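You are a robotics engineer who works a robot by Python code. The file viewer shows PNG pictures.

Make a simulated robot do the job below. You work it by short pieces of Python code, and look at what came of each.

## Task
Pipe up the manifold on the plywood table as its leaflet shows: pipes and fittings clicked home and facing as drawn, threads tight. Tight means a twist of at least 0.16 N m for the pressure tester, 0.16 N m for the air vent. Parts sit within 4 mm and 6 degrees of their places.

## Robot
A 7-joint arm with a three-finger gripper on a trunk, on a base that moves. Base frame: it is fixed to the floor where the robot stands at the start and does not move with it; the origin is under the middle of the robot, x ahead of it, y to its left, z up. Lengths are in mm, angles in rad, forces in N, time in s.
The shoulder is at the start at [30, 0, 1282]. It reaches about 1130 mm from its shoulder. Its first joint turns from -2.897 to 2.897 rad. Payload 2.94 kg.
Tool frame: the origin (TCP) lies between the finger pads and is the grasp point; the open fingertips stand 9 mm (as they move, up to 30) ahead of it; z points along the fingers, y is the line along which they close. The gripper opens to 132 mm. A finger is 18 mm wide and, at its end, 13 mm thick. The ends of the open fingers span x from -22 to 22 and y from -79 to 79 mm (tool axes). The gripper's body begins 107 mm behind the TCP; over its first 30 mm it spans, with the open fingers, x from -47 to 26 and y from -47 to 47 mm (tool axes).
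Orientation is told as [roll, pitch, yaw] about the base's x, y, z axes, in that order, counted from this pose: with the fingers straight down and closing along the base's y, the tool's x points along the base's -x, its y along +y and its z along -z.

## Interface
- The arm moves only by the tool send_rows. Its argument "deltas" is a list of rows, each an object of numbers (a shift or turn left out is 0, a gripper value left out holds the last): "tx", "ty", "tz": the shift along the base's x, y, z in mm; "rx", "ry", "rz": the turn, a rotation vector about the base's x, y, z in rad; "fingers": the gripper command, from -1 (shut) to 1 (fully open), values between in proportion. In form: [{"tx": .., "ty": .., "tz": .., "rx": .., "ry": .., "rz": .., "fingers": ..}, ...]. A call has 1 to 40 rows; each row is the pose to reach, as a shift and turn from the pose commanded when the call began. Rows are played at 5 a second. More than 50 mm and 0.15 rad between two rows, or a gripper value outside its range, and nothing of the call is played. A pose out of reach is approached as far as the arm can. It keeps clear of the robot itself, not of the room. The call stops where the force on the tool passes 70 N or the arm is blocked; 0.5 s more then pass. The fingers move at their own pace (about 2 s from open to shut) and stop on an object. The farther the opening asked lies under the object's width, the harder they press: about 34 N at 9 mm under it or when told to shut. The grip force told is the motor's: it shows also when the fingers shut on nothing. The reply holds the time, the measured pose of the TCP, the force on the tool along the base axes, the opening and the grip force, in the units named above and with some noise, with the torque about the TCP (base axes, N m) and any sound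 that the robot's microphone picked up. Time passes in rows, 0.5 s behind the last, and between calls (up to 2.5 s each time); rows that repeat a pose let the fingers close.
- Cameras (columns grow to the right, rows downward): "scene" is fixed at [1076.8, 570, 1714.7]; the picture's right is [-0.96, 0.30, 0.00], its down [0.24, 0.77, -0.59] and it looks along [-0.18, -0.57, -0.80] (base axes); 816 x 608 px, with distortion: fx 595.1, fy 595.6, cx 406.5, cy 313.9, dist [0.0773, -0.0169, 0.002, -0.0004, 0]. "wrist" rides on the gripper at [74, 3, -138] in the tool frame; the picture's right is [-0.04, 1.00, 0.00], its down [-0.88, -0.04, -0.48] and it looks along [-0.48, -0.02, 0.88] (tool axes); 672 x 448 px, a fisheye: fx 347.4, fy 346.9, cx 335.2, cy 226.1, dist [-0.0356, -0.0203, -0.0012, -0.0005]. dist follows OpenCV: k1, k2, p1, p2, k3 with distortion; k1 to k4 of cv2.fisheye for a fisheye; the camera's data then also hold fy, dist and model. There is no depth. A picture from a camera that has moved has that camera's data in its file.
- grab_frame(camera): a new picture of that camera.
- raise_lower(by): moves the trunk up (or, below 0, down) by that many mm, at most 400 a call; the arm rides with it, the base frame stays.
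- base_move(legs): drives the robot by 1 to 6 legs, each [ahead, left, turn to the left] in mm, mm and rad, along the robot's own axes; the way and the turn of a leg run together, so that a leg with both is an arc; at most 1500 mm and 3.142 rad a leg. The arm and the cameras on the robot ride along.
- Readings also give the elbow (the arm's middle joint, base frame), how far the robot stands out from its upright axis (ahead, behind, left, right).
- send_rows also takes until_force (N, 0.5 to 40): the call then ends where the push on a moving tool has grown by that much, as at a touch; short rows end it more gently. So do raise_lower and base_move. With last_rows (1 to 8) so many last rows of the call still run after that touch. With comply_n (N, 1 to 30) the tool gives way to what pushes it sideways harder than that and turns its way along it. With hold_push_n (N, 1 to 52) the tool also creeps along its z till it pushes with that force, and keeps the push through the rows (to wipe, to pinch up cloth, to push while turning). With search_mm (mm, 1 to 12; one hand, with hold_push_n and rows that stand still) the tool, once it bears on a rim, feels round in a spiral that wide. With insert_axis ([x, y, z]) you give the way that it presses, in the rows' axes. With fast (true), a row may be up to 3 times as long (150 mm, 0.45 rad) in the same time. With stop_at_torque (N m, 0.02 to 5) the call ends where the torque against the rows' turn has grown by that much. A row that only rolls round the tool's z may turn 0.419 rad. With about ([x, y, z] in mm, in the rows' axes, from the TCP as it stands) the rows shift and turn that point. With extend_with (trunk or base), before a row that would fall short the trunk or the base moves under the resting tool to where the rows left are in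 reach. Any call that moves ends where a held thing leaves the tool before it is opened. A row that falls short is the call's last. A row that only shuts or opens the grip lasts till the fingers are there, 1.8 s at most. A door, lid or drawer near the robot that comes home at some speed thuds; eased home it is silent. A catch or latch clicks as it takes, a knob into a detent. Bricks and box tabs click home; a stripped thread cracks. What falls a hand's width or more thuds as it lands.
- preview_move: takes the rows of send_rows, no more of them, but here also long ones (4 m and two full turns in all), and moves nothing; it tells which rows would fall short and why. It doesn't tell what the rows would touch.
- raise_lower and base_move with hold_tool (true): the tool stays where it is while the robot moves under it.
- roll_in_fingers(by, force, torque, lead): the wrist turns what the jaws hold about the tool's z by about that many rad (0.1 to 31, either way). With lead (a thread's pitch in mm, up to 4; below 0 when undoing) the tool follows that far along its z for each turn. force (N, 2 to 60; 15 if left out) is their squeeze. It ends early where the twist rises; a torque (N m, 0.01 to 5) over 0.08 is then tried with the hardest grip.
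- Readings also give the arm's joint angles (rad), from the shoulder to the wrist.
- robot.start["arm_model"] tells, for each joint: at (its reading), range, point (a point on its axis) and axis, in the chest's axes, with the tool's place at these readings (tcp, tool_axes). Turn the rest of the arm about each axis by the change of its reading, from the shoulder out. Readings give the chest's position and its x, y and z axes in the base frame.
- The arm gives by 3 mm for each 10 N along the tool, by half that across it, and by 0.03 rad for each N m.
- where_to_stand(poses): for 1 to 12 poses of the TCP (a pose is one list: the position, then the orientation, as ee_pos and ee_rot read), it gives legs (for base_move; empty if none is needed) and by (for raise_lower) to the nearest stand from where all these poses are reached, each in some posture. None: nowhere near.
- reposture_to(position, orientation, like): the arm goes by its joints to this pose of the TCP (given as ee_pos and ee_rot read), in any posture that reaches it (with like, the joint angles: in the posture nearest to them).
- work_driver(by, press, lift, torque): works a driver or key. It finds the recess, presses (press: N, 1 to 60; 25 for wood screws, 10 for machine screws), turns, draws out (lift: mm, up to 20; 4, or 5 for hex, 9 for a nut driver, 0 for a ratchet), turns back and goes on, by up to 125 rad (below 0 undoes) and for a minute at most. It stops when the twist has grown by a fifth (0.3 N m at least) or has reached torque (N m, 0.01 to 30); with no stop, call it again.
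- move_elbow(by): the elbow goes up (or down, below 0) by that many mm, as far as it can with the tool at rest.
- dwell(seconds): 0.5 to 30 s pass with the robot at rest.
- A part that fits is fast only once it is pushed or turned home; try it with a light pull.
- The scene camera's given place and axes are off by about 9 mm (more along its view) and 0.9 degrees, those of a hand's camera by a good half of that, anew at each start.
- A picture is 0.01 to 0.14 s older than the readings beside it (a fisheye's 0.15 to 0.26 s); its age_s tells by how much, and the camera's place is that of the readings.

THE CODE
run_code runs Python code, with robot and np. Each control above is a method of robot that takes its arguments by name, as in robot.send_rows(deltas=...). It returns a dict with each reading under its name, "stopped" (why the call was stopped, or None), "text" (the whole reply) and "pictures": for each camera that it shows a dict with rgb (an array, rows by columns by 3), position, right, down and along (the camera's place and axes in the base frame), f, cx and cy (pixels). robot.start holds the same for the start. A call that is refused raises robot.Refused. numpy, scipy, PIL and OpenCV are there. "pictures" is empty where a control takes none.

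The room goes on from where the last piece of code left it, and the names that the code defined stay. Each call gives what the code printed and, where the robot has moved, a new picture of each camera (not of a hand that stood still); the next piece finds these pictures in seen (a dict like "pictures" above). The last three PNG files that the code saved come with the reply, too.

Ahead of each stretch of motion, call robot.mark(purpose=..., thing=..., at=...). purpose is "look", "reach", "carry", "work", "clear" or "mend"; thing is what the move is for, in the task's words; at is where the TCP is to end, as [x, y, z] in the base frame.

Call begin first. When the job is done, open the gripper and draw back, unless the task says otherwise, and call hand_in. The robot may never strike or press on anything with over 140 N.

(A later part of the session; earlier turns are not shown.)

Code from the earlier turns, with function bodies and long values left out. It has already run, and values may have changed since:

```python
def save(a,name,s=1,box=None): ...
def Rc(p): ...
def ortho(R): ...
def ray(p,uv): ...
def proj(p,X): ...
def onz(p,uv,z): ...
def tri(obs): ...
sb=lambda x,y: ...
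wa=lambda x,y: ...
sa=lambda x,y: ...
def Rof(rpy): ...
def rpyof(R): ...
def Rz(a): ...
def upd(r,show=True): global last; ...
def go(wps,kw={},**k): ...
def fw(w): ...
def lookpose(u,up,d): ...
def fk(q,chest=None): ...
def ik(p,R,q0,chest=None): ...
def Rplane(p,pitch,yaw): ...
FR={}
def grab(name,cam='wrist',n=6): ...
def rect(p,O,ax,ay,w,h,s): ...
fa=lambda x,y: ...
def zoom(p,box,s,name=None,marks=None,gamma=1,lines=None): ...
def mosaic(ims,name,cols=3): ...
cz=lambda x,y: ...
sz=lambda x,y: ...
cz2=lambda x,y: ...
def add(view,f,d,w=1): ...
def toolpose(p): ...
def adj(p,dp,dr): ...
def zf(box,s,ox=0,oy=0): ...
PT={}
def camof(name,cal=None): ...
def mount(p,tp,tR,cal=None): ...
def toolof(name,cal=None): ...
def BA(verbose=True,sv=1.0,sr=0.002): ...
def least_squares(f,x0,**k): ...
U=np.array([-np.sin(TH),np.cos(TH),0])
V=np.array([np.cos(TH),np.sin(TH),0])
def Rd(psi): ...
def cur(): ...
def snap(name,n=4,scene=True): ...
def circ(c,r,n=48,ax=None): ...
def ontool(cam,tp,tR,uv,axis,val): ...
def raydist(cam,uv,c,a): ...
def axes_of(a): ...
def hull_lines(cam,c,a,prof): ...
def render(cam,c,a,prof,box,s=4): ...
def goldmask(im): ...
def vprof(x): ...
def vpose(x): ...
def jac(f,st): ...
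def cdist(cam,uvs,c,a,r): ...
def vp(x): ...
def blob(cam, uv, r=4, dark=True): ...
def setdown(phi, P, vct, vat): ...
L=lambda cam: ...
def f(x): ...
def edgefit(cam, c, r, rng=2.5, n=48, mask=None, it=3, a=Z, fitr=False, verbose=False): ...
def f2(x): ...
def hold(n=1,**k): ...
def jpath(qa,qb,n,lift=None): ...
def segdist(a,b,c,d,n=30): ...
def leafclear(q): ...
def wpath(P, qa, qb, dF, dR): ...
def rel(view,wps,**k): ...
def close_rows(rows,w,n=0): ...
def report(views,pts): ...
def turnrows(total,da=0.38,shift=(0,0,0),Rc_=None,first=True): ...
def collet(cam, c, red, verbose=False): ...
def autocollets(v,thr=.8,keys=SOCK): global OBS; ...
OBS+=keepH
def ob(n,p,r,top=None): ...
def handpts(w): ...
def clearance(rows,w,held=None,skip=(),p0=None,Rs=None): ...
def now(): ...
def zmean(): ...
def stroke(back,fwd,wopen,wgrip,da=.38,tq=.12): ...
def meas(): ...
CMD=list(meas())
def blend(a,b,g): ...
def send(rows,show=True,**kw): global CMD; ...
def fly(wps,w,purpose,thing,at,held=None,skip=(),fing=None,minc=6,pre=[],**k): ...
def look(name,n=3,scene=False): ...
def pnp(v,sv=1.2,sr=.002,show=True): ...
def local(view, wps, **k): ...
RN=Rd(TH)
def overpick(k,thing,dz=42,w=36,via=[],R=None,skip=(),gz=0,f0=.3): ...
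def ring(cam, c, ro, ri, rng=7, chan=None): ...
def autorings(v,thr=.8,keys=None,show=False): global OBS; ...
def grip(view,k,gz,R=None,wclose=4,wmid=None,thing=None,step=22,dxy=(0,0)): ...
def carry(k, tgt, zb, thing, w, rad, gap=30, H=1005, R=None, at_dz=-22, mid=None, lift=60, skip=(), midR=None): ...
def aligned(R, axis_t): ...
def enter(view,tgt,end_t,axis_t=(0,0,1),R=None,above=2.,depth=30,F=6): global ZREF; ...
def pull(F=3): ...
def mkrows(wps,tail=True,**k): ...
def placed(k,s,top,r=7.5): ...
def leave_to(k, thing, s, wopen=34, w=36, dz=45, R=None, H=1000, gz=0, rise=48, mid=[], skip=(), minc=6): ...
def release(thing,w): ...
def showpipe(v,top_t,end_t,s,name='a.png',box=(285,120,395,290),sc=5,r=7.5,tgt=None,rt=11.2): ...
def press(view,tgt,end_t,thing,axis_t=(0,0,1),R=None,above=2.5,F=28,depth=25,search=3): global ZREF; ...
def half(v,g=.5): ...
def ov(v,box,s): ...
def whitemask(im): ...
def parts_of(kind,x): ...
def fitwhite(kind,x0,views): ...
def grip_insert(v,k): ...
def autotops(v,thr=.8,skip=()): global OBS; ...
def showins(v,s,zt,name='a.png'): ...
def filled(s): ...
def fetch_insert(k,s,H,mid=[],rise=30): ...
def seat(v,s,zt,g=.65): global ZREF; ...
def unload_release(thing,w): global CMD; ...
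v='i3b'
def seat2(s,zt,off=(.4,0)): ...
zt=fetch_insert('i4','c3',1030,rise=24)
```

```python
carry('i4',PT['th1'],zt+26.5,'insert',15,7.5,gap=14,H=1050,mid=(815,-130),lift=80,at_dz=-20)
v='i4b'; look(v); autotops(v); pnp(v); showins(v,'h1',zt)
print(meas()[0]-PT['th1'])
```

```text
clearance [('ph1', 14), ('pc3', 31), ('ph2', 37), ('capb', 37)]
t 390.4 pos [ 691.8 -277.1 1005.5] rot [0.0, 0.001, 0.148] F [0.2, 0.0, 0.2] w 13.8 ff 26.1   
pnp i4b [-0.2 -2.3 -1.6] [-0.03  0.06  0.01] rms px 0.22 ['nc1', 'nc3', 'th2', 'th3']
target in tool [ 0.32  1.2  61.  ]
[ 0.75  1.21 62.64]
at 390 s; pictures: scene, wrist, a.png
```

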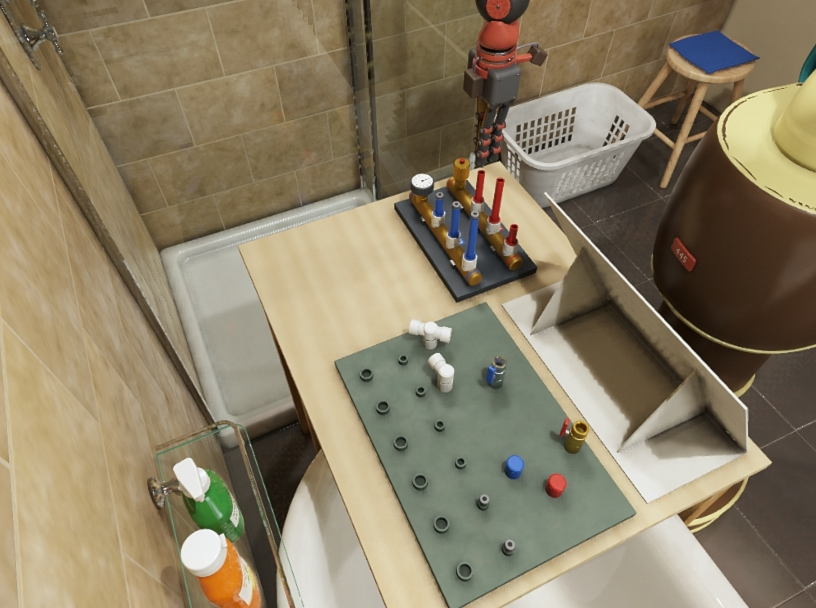

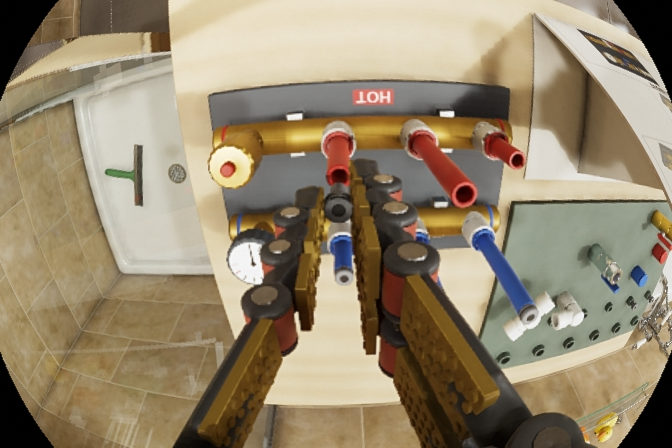

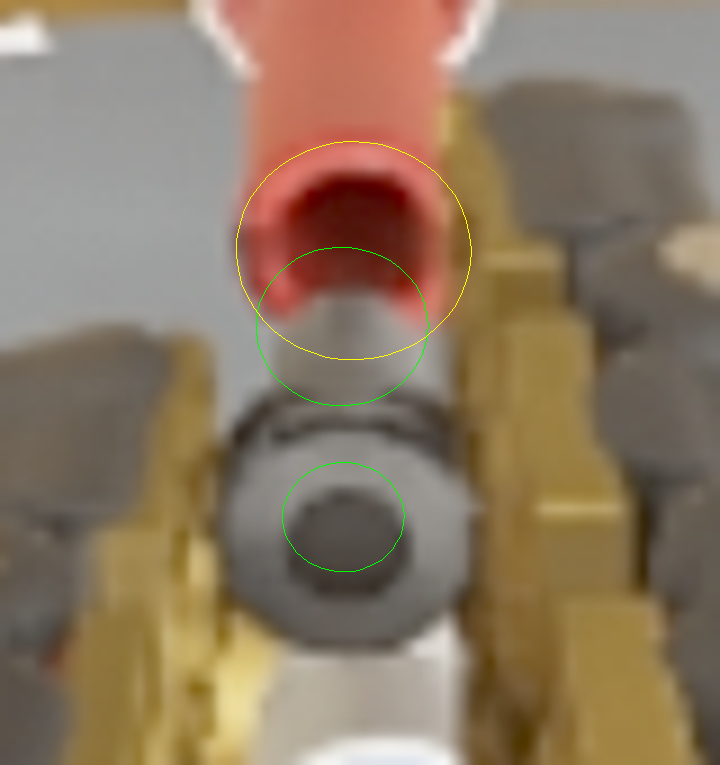

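```python
d=seat2('h1',zt,off=(-.7,.1))
look('i4c'); zoom(FR['i4c'],(280,130,400,240),6,'a.png',gamma=.7)
```

```text
left over [ 0.98  0.07 -0.08]
t 393.0 pos [ 691.3 -279.5  990.2] rot [0.002, 0.001, 0.147] F [0.2, -0.6, 0.6] w 13.1 ff 25.9   stopped in row 6: the force on the tool changed by as much as was asked; the commanded pose now lies on the row's line, as far along as the tool got
   depth 1.6 TCP over pipe top [ 0.3 -1.2 47.3]
at 393 s; pictures: scene, wrist, a.png
```

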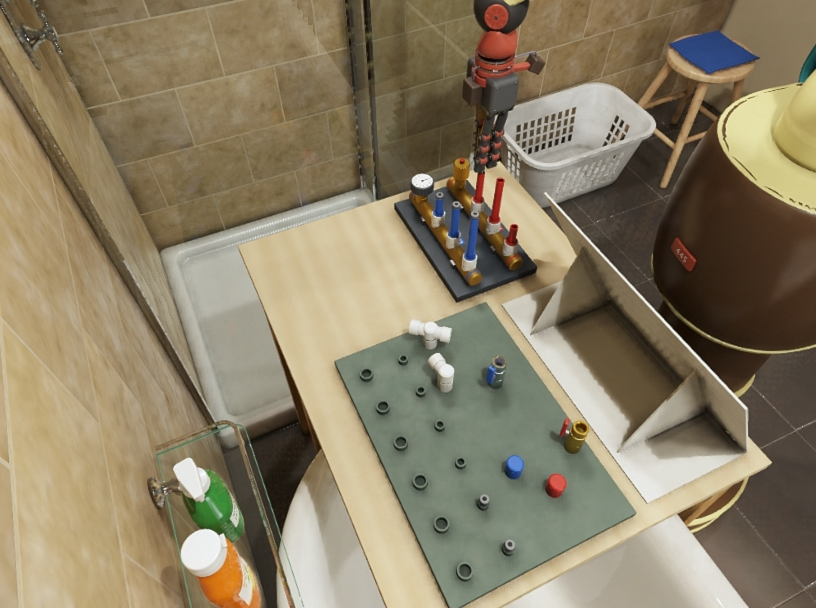

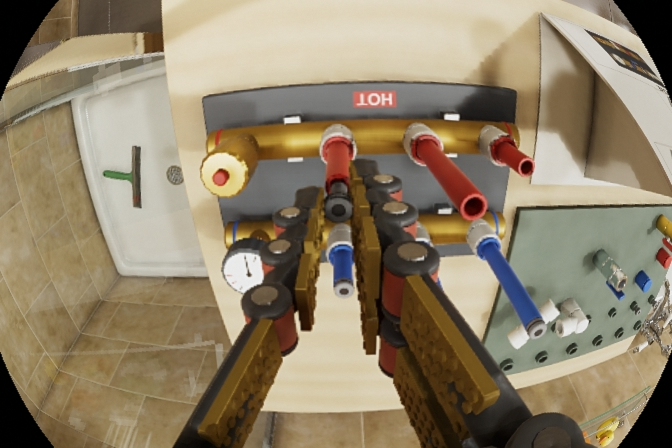

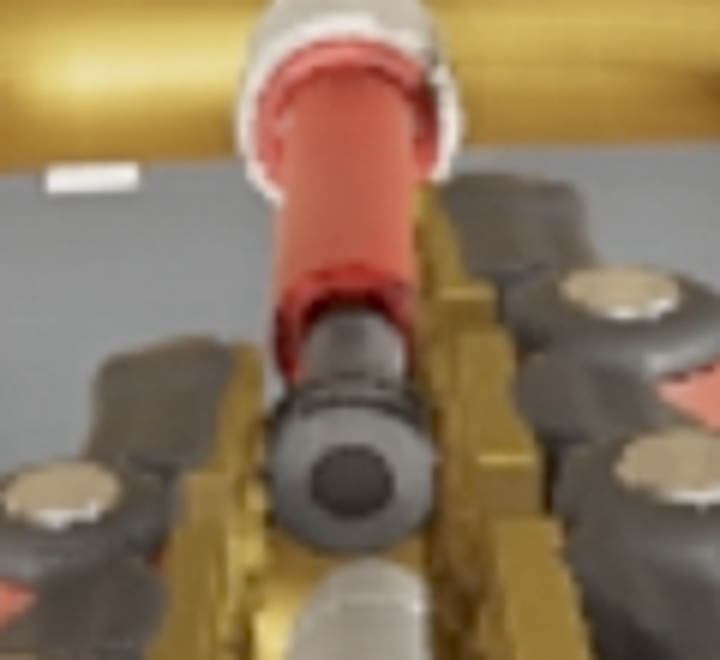

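```python
v='i4c'; look(v,n=6); autotops(v); pnp(v); showins(v,'h1',zt)
Q=camof(v); tp,tR=toolof(v); ax=(tR[:,0],tR[:,1])
zoom(Q,(315,160,365,230),14,'b.png',gamma=.6,lines=[proj(Q,circ(tp+tR@[-1.7,.6,z],r,ax=ax)) for z,r in ((zt,3.2),(zt,7.25),(zt+26.5,4.15))]+[(proj(Q,circ(PT['th1'],r)),(255,255,0)) for r in (7.5,5.15)])
print(meas()[0]-PT['th1'])
```

```text
pnp i4c [ 0.2  0.4 -1.5] [-0.04  0.05  0.03] rms px 0.23 ['nc1', 'nc3', 'th2', 'th3']
target in tool [ 0.29  0.84 45.78]
[ 0.28 -1.19 47.27]
at 393 s; pictures: a.png, b.png
```

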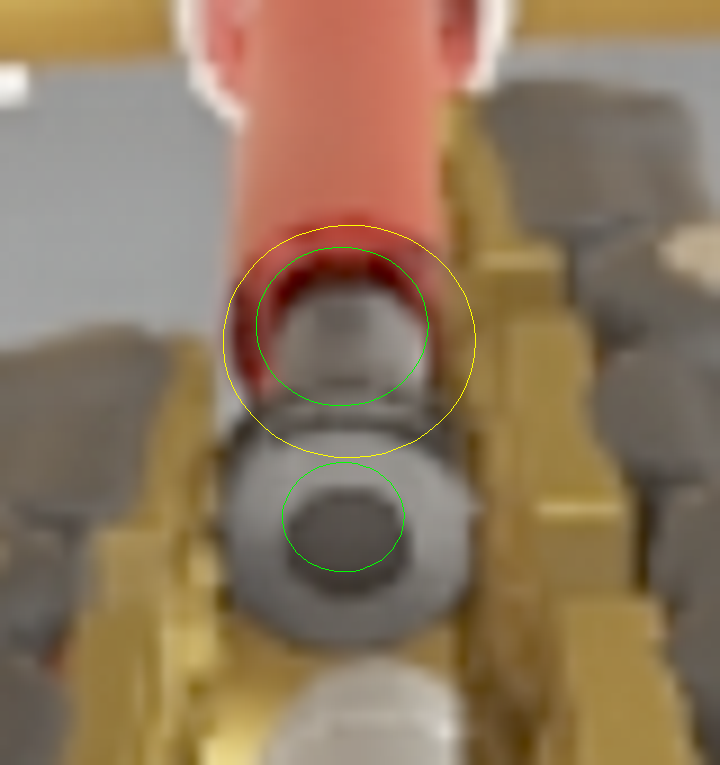

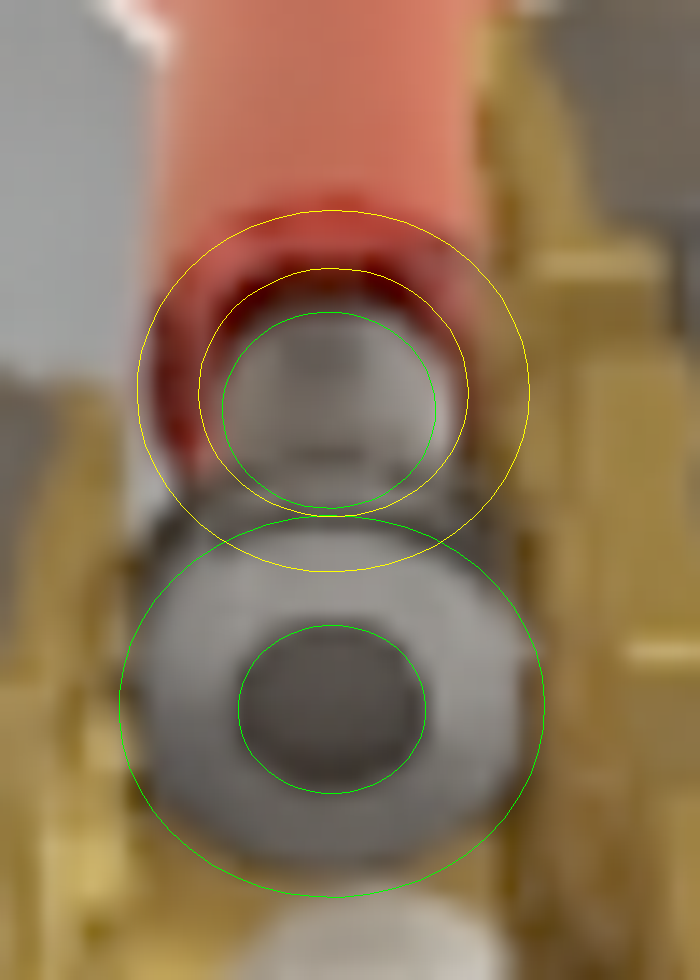

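```python
def nudge(s,e,n=26):
    robot.mark(purpose='carry',thing='insert',at=(PT['t'+s]+[0,0,30]).round(1).tolist())
    rows=[dict(tx=e[0],ty=e[1],tz=-float(d)) for d in (-.7,.5,2,5,9,13,16,18,20,22,24) if d<=n]
    r=send(rows,until_force=4); print('TCP over pipe top',(meas()[0]-PT['t'+s]).round(1)); return (meas()[0]-PT['t'+s])[2]
h=nudge('h1',-1.6*V+.2*U)
look('i4d'); zoom(FR['i4d'],(280,130,400,240),6,'a.png',gamma=.7)
```

```text
t 395.3 pos [ 690.  -277.8  973.5] rot [0.001, -0.0, 0.147] F [0.0, -0.1, 0.1] w 13.1 ff 25.7   stopped in row 9: the force on the tool changed by as much as was asked; the commanded pose now lies on the row's line, as far along as the tool got
TCP over pipe top [-1.1  0.5 30.6]
at 395 s; pictures: scene, wrist, a.png
```

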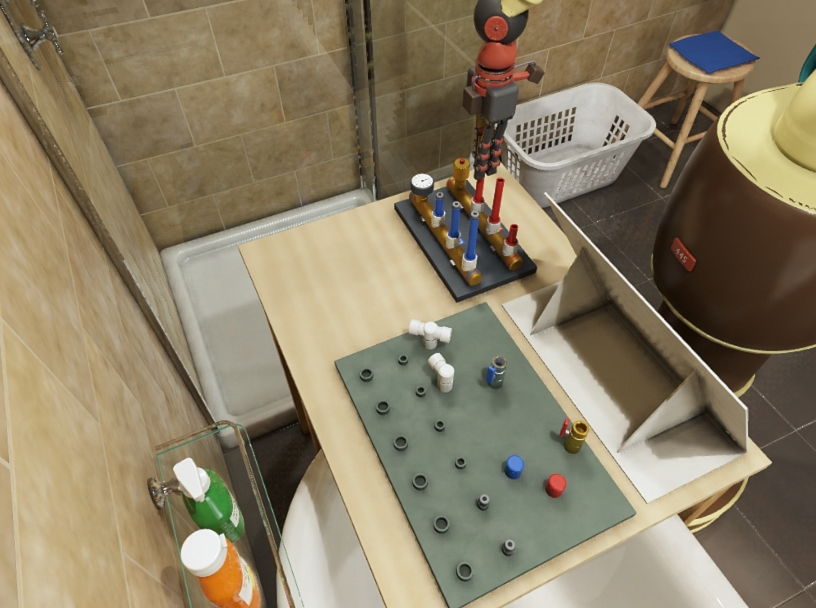

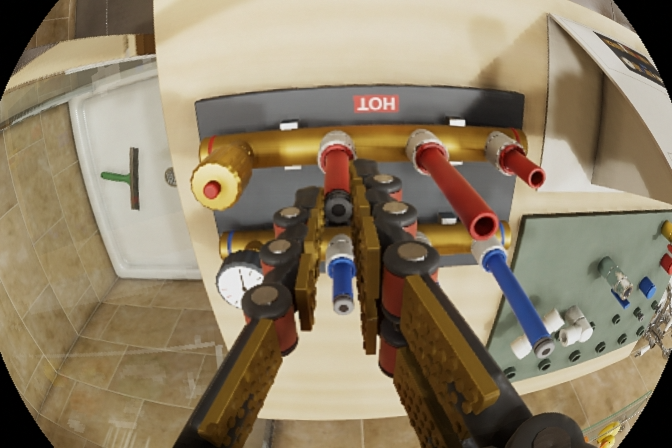

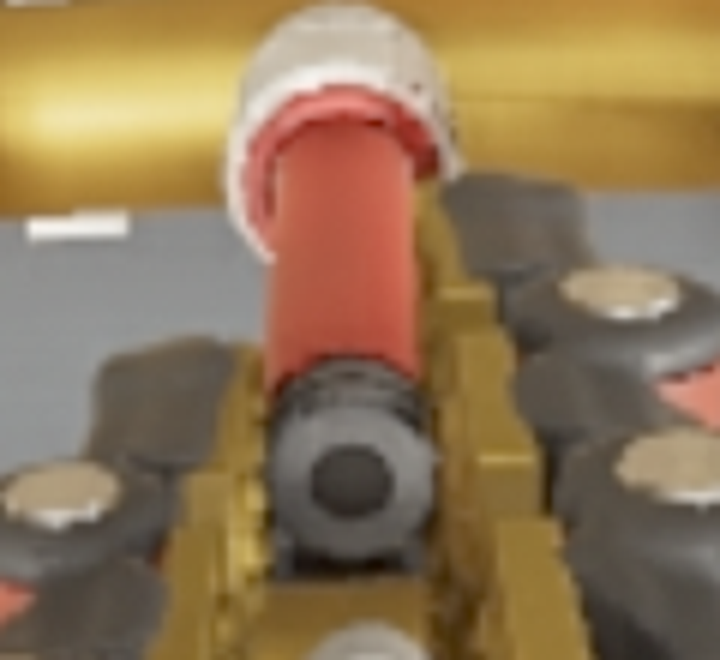

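```python
filled('h1'); unload_release('insert',26); GZ=22.6
zt=fetch_insert('i5','h1',1035,rise=50,mid=[([815,-110,1030],RN)])
def insoff(v,zt):
    # centre of the held insert's dark bore -> place in the tool frame
    Q=camof(v); tp,tR=toolof(v); g=FR[v]['rgb'].astype(float).mean(2)
    from scipy.ndimage import map_coordinates as mc
    best=None
    for x in np.arange(-4,4,.1):
        for y in np.arange(-1,2.1,.1):
            c=tp+tR@[x,y,zt]; ax=(tR[:,0],tR[:,1])
            a=proj(Q,circ(c,2.2,ax=ax)); b=proj(Q,circ(c,4.4,ax=ax))
            s=mc(g,[b[:,1],b[:,0]],order=1).mean()-mc(g,[a[:,1],a[:,0]],order=1).mean()
            if best is None or s>best[0]: best=(s,x,y)
    print('insert in tool',np.round(best,2)); return np.array(best[1:])
look('i5g'); zoom(FR['i5g'],(280,130,400,240),6,'a.png',gamma=.7)
insoff('i5g',zt); insoff('i4b',22.4); insoff('i3b',24)
```

```text
clearance [('i5', 13), ('pc3', 24), ('ph2', 25), ('i6', 39)]
t 401.7 pos [892.  289.6 875.7] rot [-0.0, -0.003, 0.146] F [-0.3, -0.7, -0.4] w 26.3 ff 0.1   
pnp i5a [0.2 1.7 0.9] [ 0.02  0.   -0.  ] rms px 0.06 ['i6']
left over [ 0.7 -0.3  0.3]
t 404.0 pos [892.7 290.1 858.8] rot [-0.008, -0.003, 0.145] F [-0.5, 0.3, 0.6] w 13.0 ff 25.9 {'mean force': [0.08, 0.1, 0.2]}  
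head top at tool z 21.5
insert in tool [17.82 -4.   -1.  ]
insert in tool [47.18 -1.7   0.9 ]
insert in tool [57.97 -4.   -1.  ]
at 404 s; pictures: scene, wrist, a.png
```

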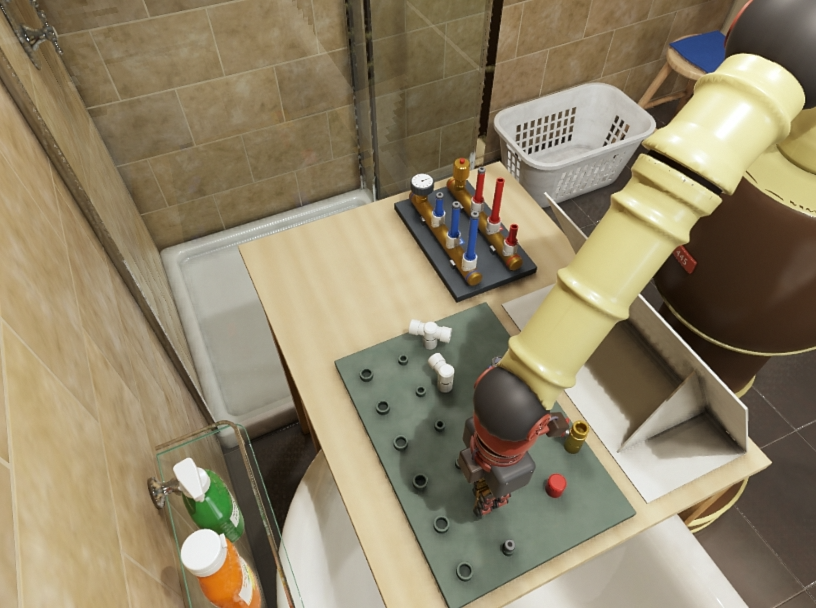

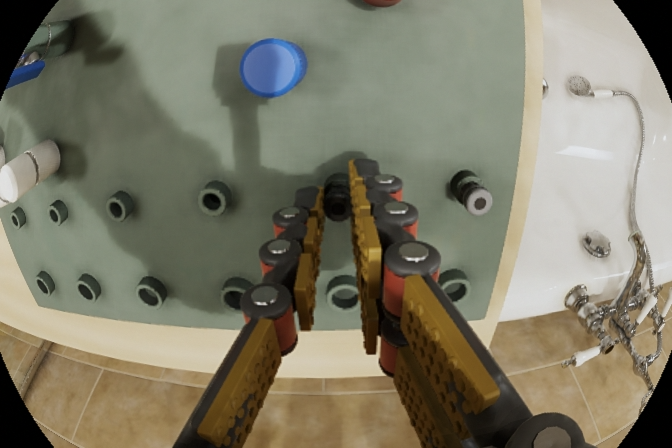

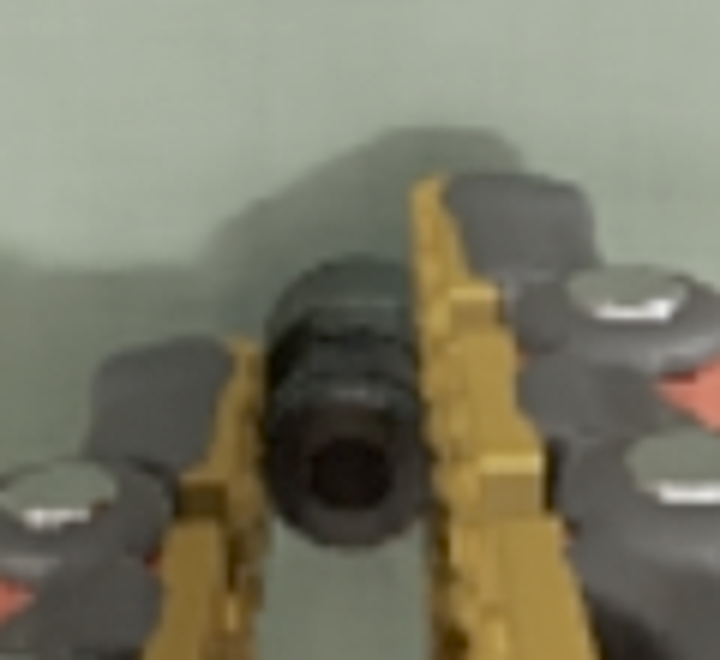

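```python
zt=22.2
carry('i5',PT['th2'],zt+26.5,'insert',15,7.5,gap=14,H=1058,mid=(790,-90),lift=80,at_dz=-20)
v='i5b'; look(v); autotops(v); pnp(v); showins(v,'h2',zt)
print(meas()[0]-PT['th2'])
```

```text
clearance [('ph2', 14), ('pc3', 32), ('capb', 42), ('i6', 43)]
t 409.4 pos [ 680.1 -213.3 1036.6] rot [-0.001, 0.001, 0.146] F [-0.5, 0.3, 0.2] w 13.0 ff 25.8   
pnp i5b [ 0.7 -2.7 -1.7] [-0.06  0.01  0.  ] rms px 0.32 ['nc2', 'nh1', 'th3']
target in tool [-0.76  1.92 62.05]
[-1.08  0.78 63.72]
at 409 s; pictures: scene, wrist, a.png
```

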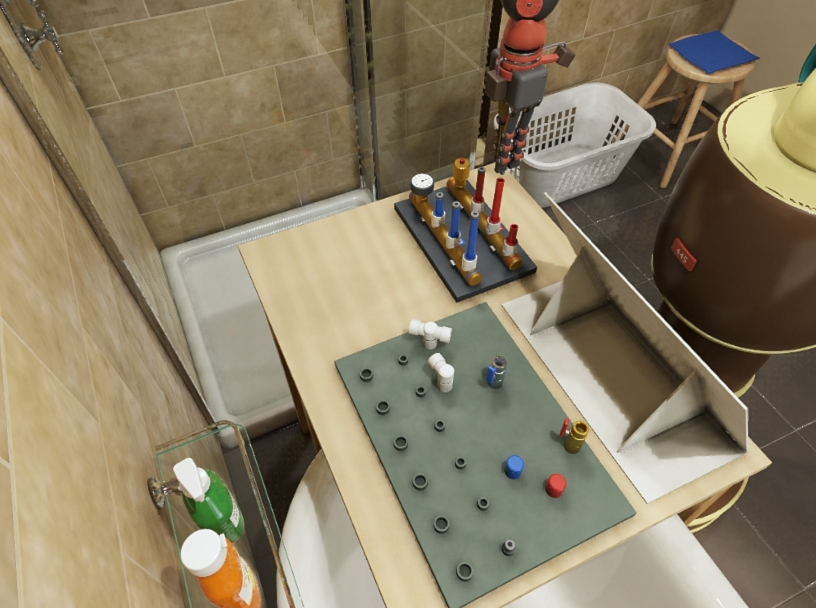

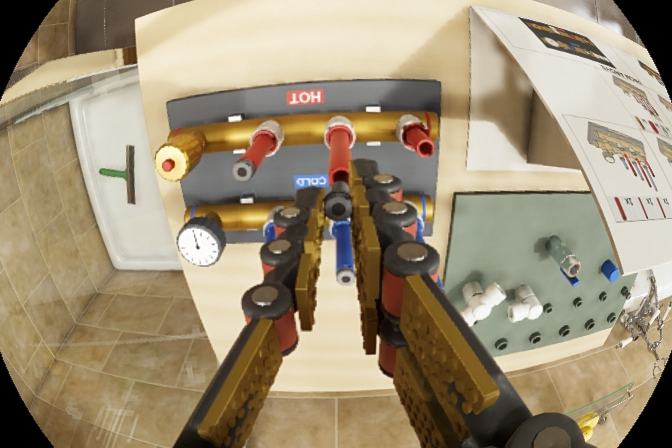

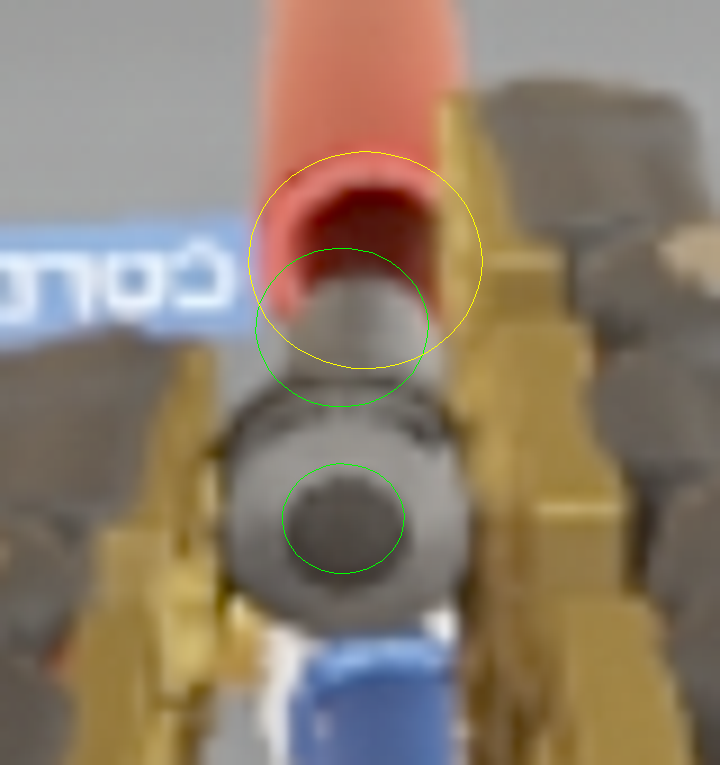

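```python
def seat3(v,s,zt,io):
    io=np.array([io[0],io[1],0.]); w=RN@io
    p=PT['t'+s]+[.7,.8,zt+26.5+3.5]-w
    robot.mark(purpose='carry',thing='insert',at=(p-[0,0,23]).round(1).tolist())
    b=blend(meas(),CMD,.5)
    send(mkrows([(p,RN)],p0=b[0],Rs=b[1],step=12,tail=False),show=False)
    e1=p-meas()[0]
    look(v); autotops(v); pnp(v); tp,tR=toolof(v); e2=PT['t'+s]-(tp+tR@(io+[0,0,zt+26.5]))
    print('left over',e1.round(2),e2.round(2)); e=e1*.35+e2*.65; e[2]=0
    e=np.where(np.abs(e)>.4,e*.85,0)
    rows=[dict(tx=e[0],ty=e[1],tz=-float(d)) for d in (.5,1.5,3,5,9,13,17,20,22,24,26,28)]
    r=send(rows,until_force=4); h=(meas()[0]-PT['t'+s]); print('TCP over pipe top',h.round(1))
    return h[2]
h=seat3('i5c','h2',zt,(-.6,1.1))
look('i5d'); zoom(FR['i5d'],(280,130,400,240),6,'a.png',gamma=.7)
```

```text
pnp i5c [-1.2 -0.4 -0.6] [-0.    0.04 -0.01] rms px 0.25 ['nc2', 'nh1', 'th3']
left over [-1.87 -0.21 -0.24] [-1.38 -0.61 -3.12]
t 412.9 pos [ 681.4 -215.2 1004. ] rot [0.001, 0.001, 0.147] F [0.0, 1.3, 0.1] w 13.0 ff 25.5   stopped in row 11: the force on the tool changed by as much as was asked; the commanded pose now lies on the row's line, as far along as the tool got
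TCP over pipe top [ 0.3 -1.2 31.1]
at 413 s; pictures: scene, wrist, a.png
```

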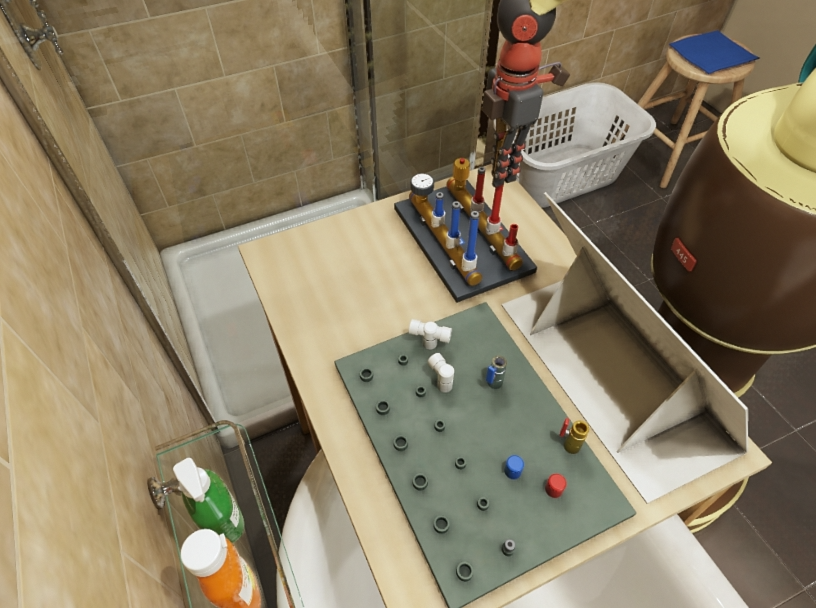

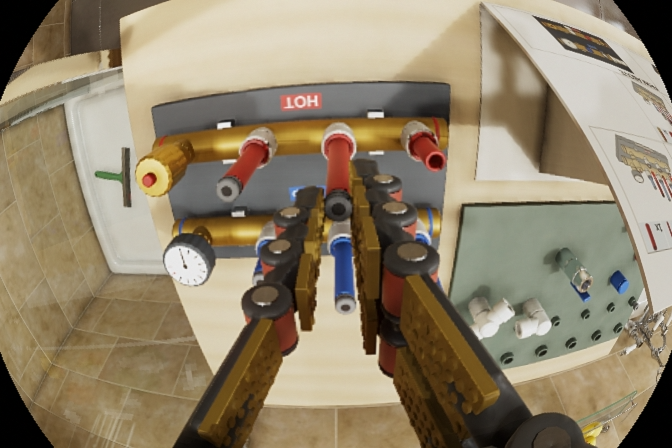

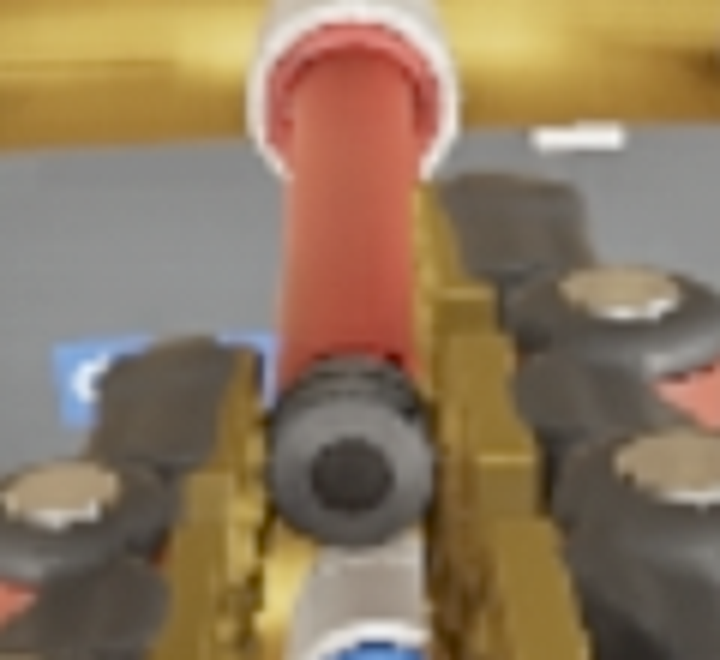

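```python
filled('h2'); unload_release('insert',26); GZ=22.6
leave_to('i6','insert','h2',wopen=26,w=26,gz=GZ,dz=40,rise=26,H=1038,mid=[([800,-90,1032],RN)])
v='i6a'; look(v); autorings(v); pnp(v); half(v,.7)
Q=camof(v); zoom(Q,(280,110,400,220),6,'a.png',gamma=.7,lines=[proj(Q,circ(PT['i6'],r)) for r in (3.2,7.25)])
```

```text
clearance [('i6', 13), ('pc3', 26), ('ph1', 45), ('leaflet', 45)]
t 419.4 pos [882.1 360.7 877.6] rot [-0.002, -0.005, 0.154] F [-0.9, 0.2, 0.2] w 25.9 ff 0.2   
pnp: no points
at 419 s; pictures: scene, wrist, a.png
```

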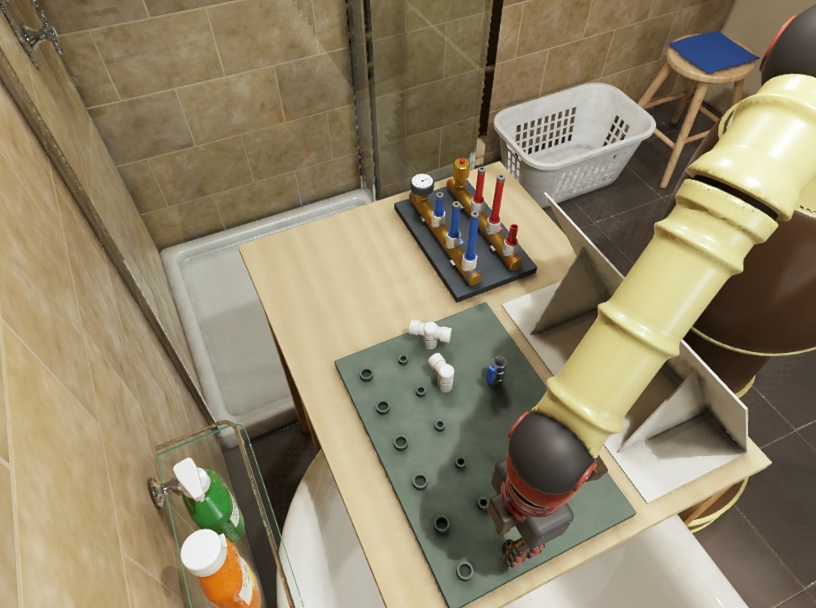

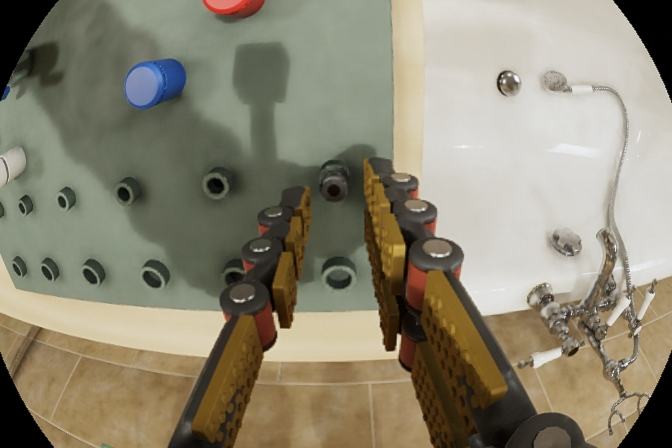

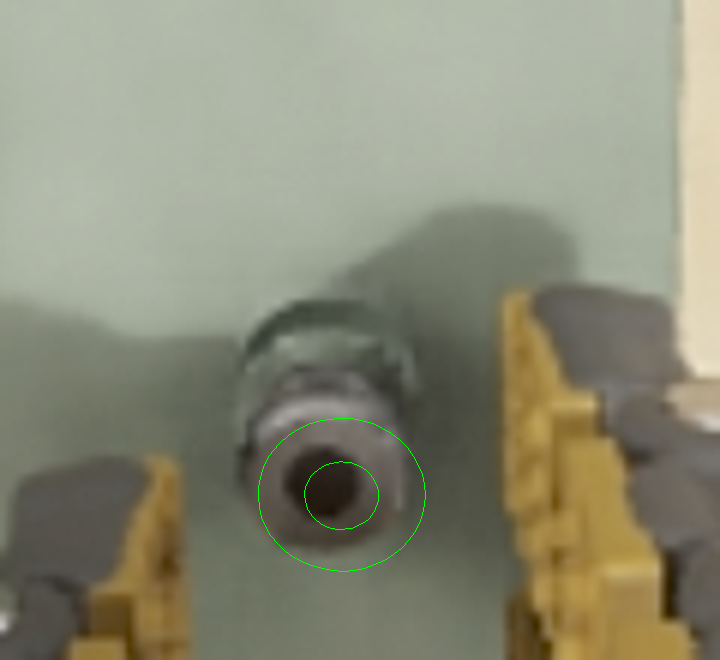

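```python
OBS.append((v,'i6',np.array([333.7,189.7]),1))
r,zt=grip_insert(v,'i6'); assert 11.5<r['width']<15.5
carry('i6',PT['th3'],zt+26.5,'insert',15,7.5,gap=14,H=1050,mid=(775,-125),lift=80,at_dz=-20)
v='i6b'; look(v); autotops(v); pnp(v); showins(v,'h3',zt)
print(meas()[0]-PT['th3'])
```

```text
left over [-0.9  0.8 -2.7]
t 421.8 pos [881.7 360.9 857.9] rot [-0.006, 0.002, 0.146] F [0.0, -0.6, -0.3] w 13.1 ff 23.5   
head top at tool z 20.6
clearance [('ph3', 14), ('pc3', 23), ('leaflet', 30), ('ph2', 31)]
t 427.7 pos [ 671.2 -150.5  974. ] rot [0.0, -0.002, 0.148] F [0.0, 0.6, -0.3] w 13.1 ff 23.7   
pnp i6b [-0.  -0.3 -1.9] [-0.04  0.08  0.02] rms px 0.32 ['nc1', 'nc3', 'nh1', 'nh2']
target in tool [-0.39  0.96 59.22]
[-0.27 -0.75 61.1 ]
at 428 s; pictures: scene, wrist, a.png
```

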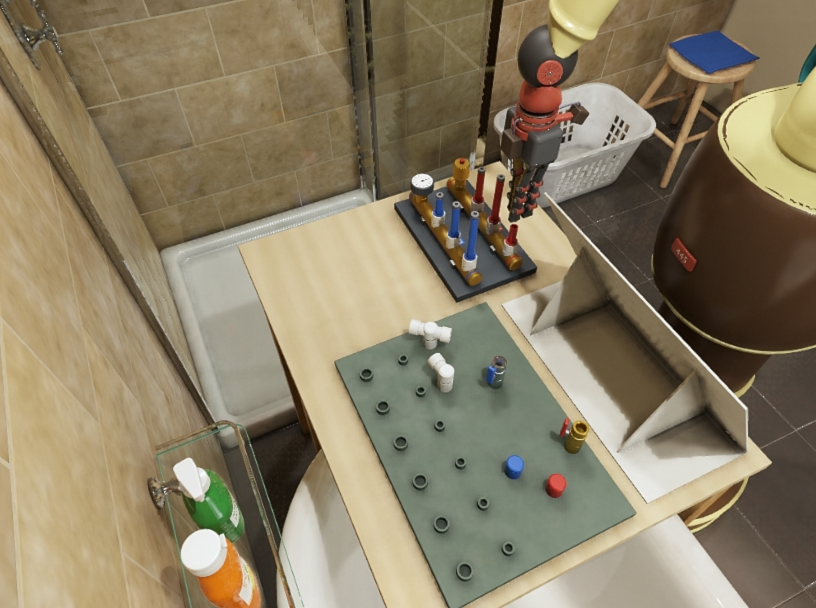

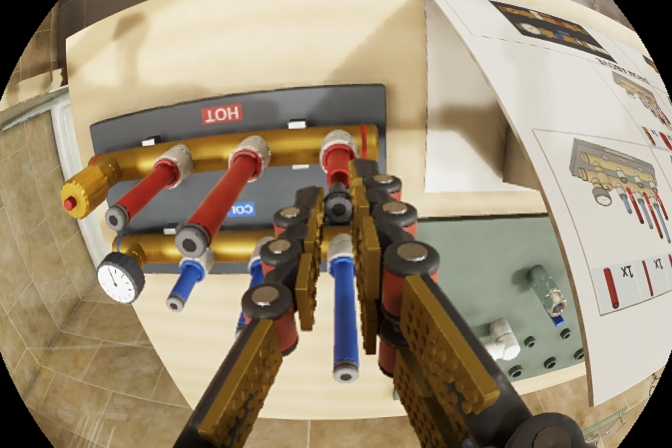

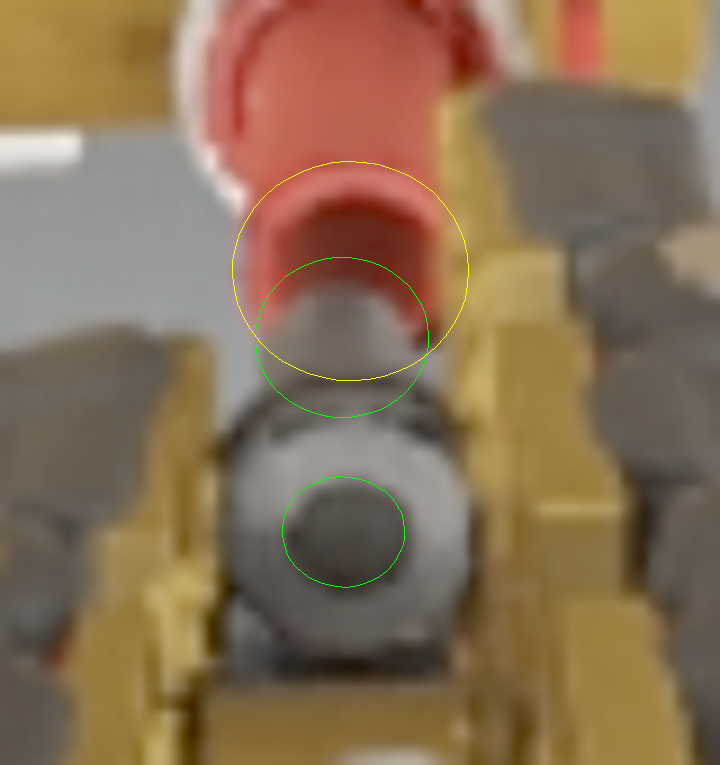

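```python
h=seat3('i6c','h3',zt,(-.4,.4))
look('i6d'); zoom(FR['i6d'],(280,130,400,240),6,'a.png',gamma=.7)
print([k for k in FR])
```

```text
pnp i6c [-0.2 -0.1 -1.3] [-0.04  0.06 -0.02] rms px 0.29 ['nc1', 'nc3', 'nh1', 'nh2']
left over [-0.16 -0.23 -0.33] [-0.69 -0.93 -2.57]
t 430.3 pos [ 671.9 -150.2  959.4] rot [0.0, -0.002, 0.147] F [0.7, -0.5, -0.2] w 13.1 ff 23.5   stopped in row 6: the force on the tool changed by as much as was asked; the commanded pose now lies on the row's line, as far along as the tool got
TCP over pipe top [ 0.5 -0.4 46.5]
['A', 'B', 'C', 'SC', 'W0', 'S', 'D', 'sD', 'D2', 'D3', 'D4', 'sD4', 'E', 'sE', 'F', 'sF', 'G', 'sG', 'H', 'sH', 'I', 'sI', 'J', 'sJ', 'K', 'sK', 'M1', 'sM1', 'N1', 'sN1', 'N2', 'sN2', 'N3', 'sN3', 'O1', 'sO1', 'O2', 'sO2', 'P1', 'sP1', 'P3', 'sP3', 'Q1', 'Q2', 'Q3', 'sQ3', 'Q4', 'R1', 'R2', 'R3', 'T1', 'T2', 'T3', 'U1', 'U2', 'U3', 'V1', 'V2', 'V3', 'V4', 'sV4', 'X1', 'X2', 'X3', 'sX3', 'I1a', 'I1b', 'I1c', 'I1d', 'I1e', 'sI1e', 'I1f', 'I1g', 'i2a', 'I2c', 'sI2c', 'I2d', 'I2e', 'sI2e', 'I2f', 'sI2f', 'Z0', 'sZ0', 'i3a', 'i3g', 'i3b', 'i3c', 'i4a', 'i4g', 'i4b', 'i4c', 'i4d', 'i5a', 'i5g', 'i5b', 'i5c', 'i5d', 'i6a', 'i6b', 'i6c', 'i6d']
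at 430 s; pictures: scene, wrist, a.png
```

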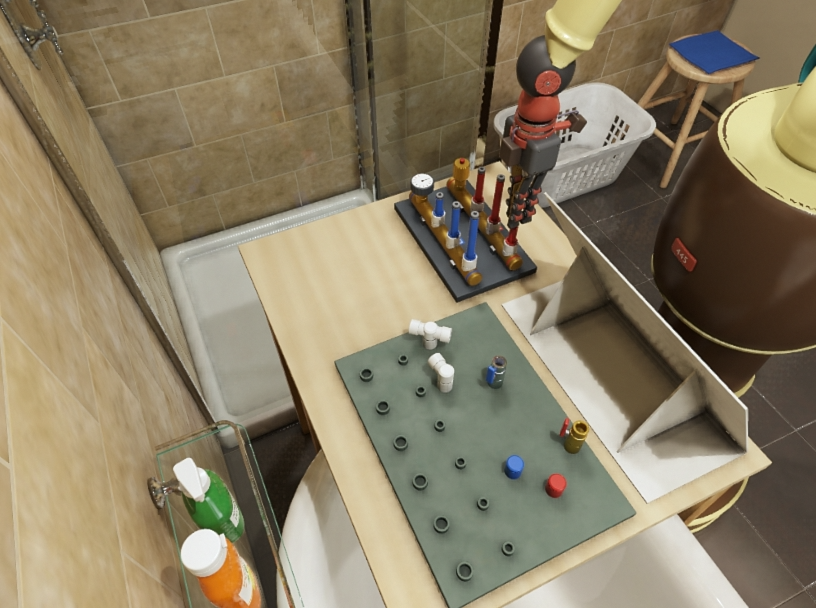

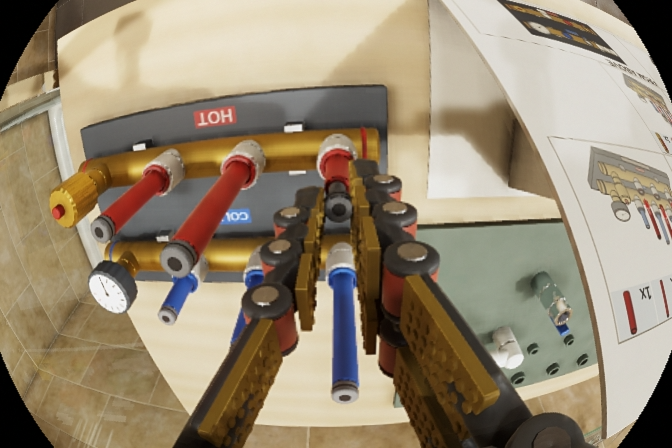

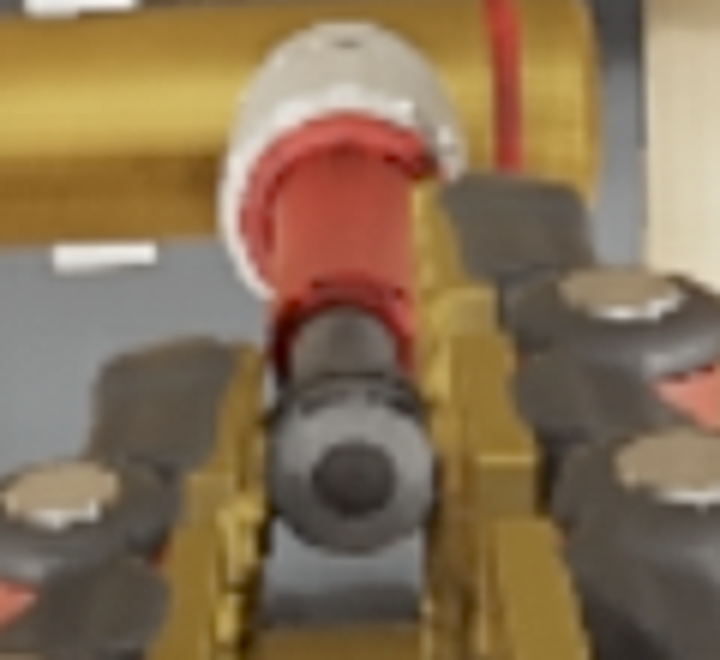

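```python
v='i6e'; look(v,n=8); autotops(v); pnp(v)
Q=camof(v); tp,tR=toolof(v); ax=(tR[:,0],tR[:,1]); print('target in tool',(tR.T@(PT['th3']-tp)).round(2))
zoom(Q,(315,160,365,230),14,'b.png',gamma=.6,lines=[proj(Q,circ(tp+tR@[-.4,.4,z],r,ax=ax)) for z,r in ((zt,3.2),(zt+26.5,4.15))]+[(proj(Q,circ(PT['th3'],r)),(255,255,0)) for r in (7.5,5.15)])
zoom(Q,(315,160,365,230),14,'a.png',gamma=.8)
print(meas()[0]-PT['th3'])
```

```text
pnp i6e [-0.1  0.4 -2.4] [-0.02  0.08  0.  ] rms px 0.27 ['nc1', 'nc3', 'nh1', 'nh2']
target in tool [ 0.34  0.12 44.09]
[ 0.48 -0.43 46.51]
at 430 s; pictures: b.png, a.png
```

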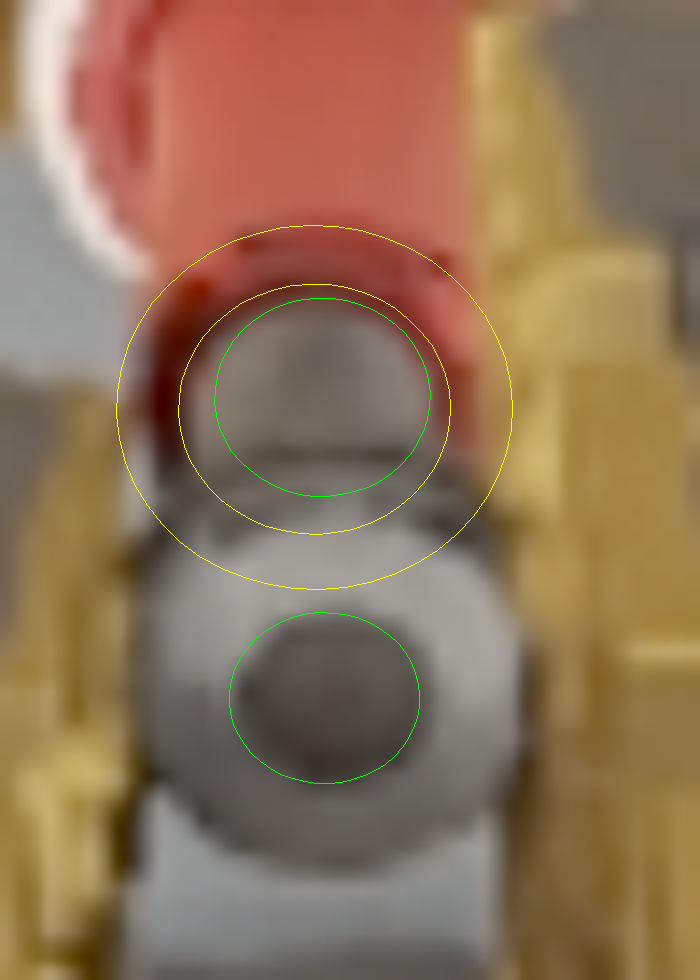

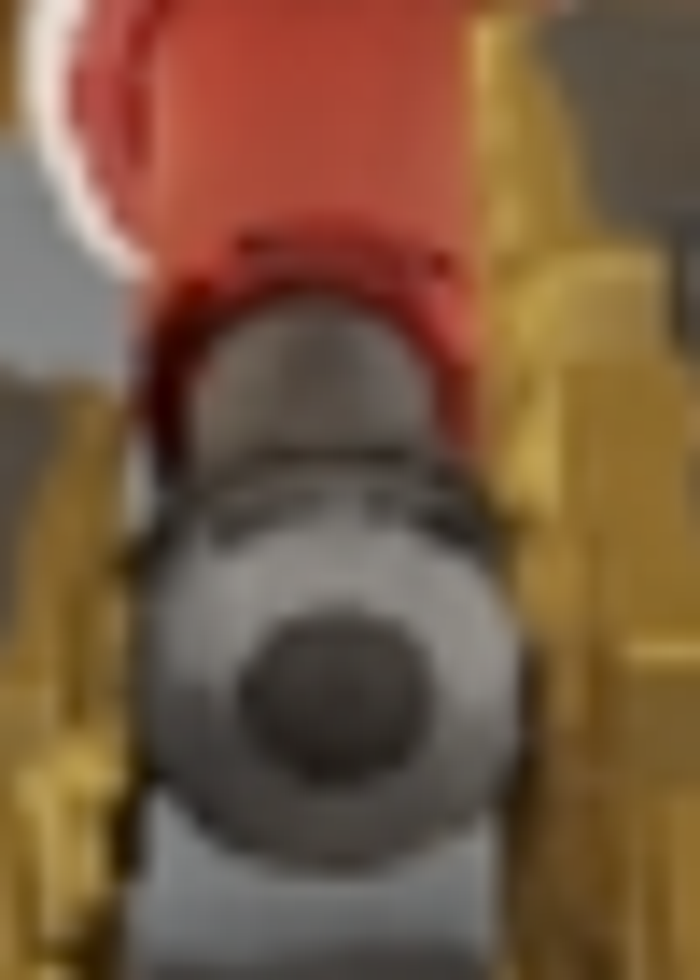

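```python
h=nudge('h3',-.7*V+.2*U)
look('i6f'); zoom(FR['i6f'],(280,130,400,240),6,'a.png',gamma=.7)
```

```text
t 432.7 pos [ 671.3 -149.7  942.9] rot [-0.0, -0.0, 0.147] F [-1.1, 0.9, 0.4] w 13.1 ff 24.2   stopped in row 9: the force on the tool changed by as much as was asked; the commanded pose now lies on the row's line, as far along as the tool got
TCP over pipe top [-0.2  0.1 30. ]
at 433 s; pictures: scene, wrist, a.png
```

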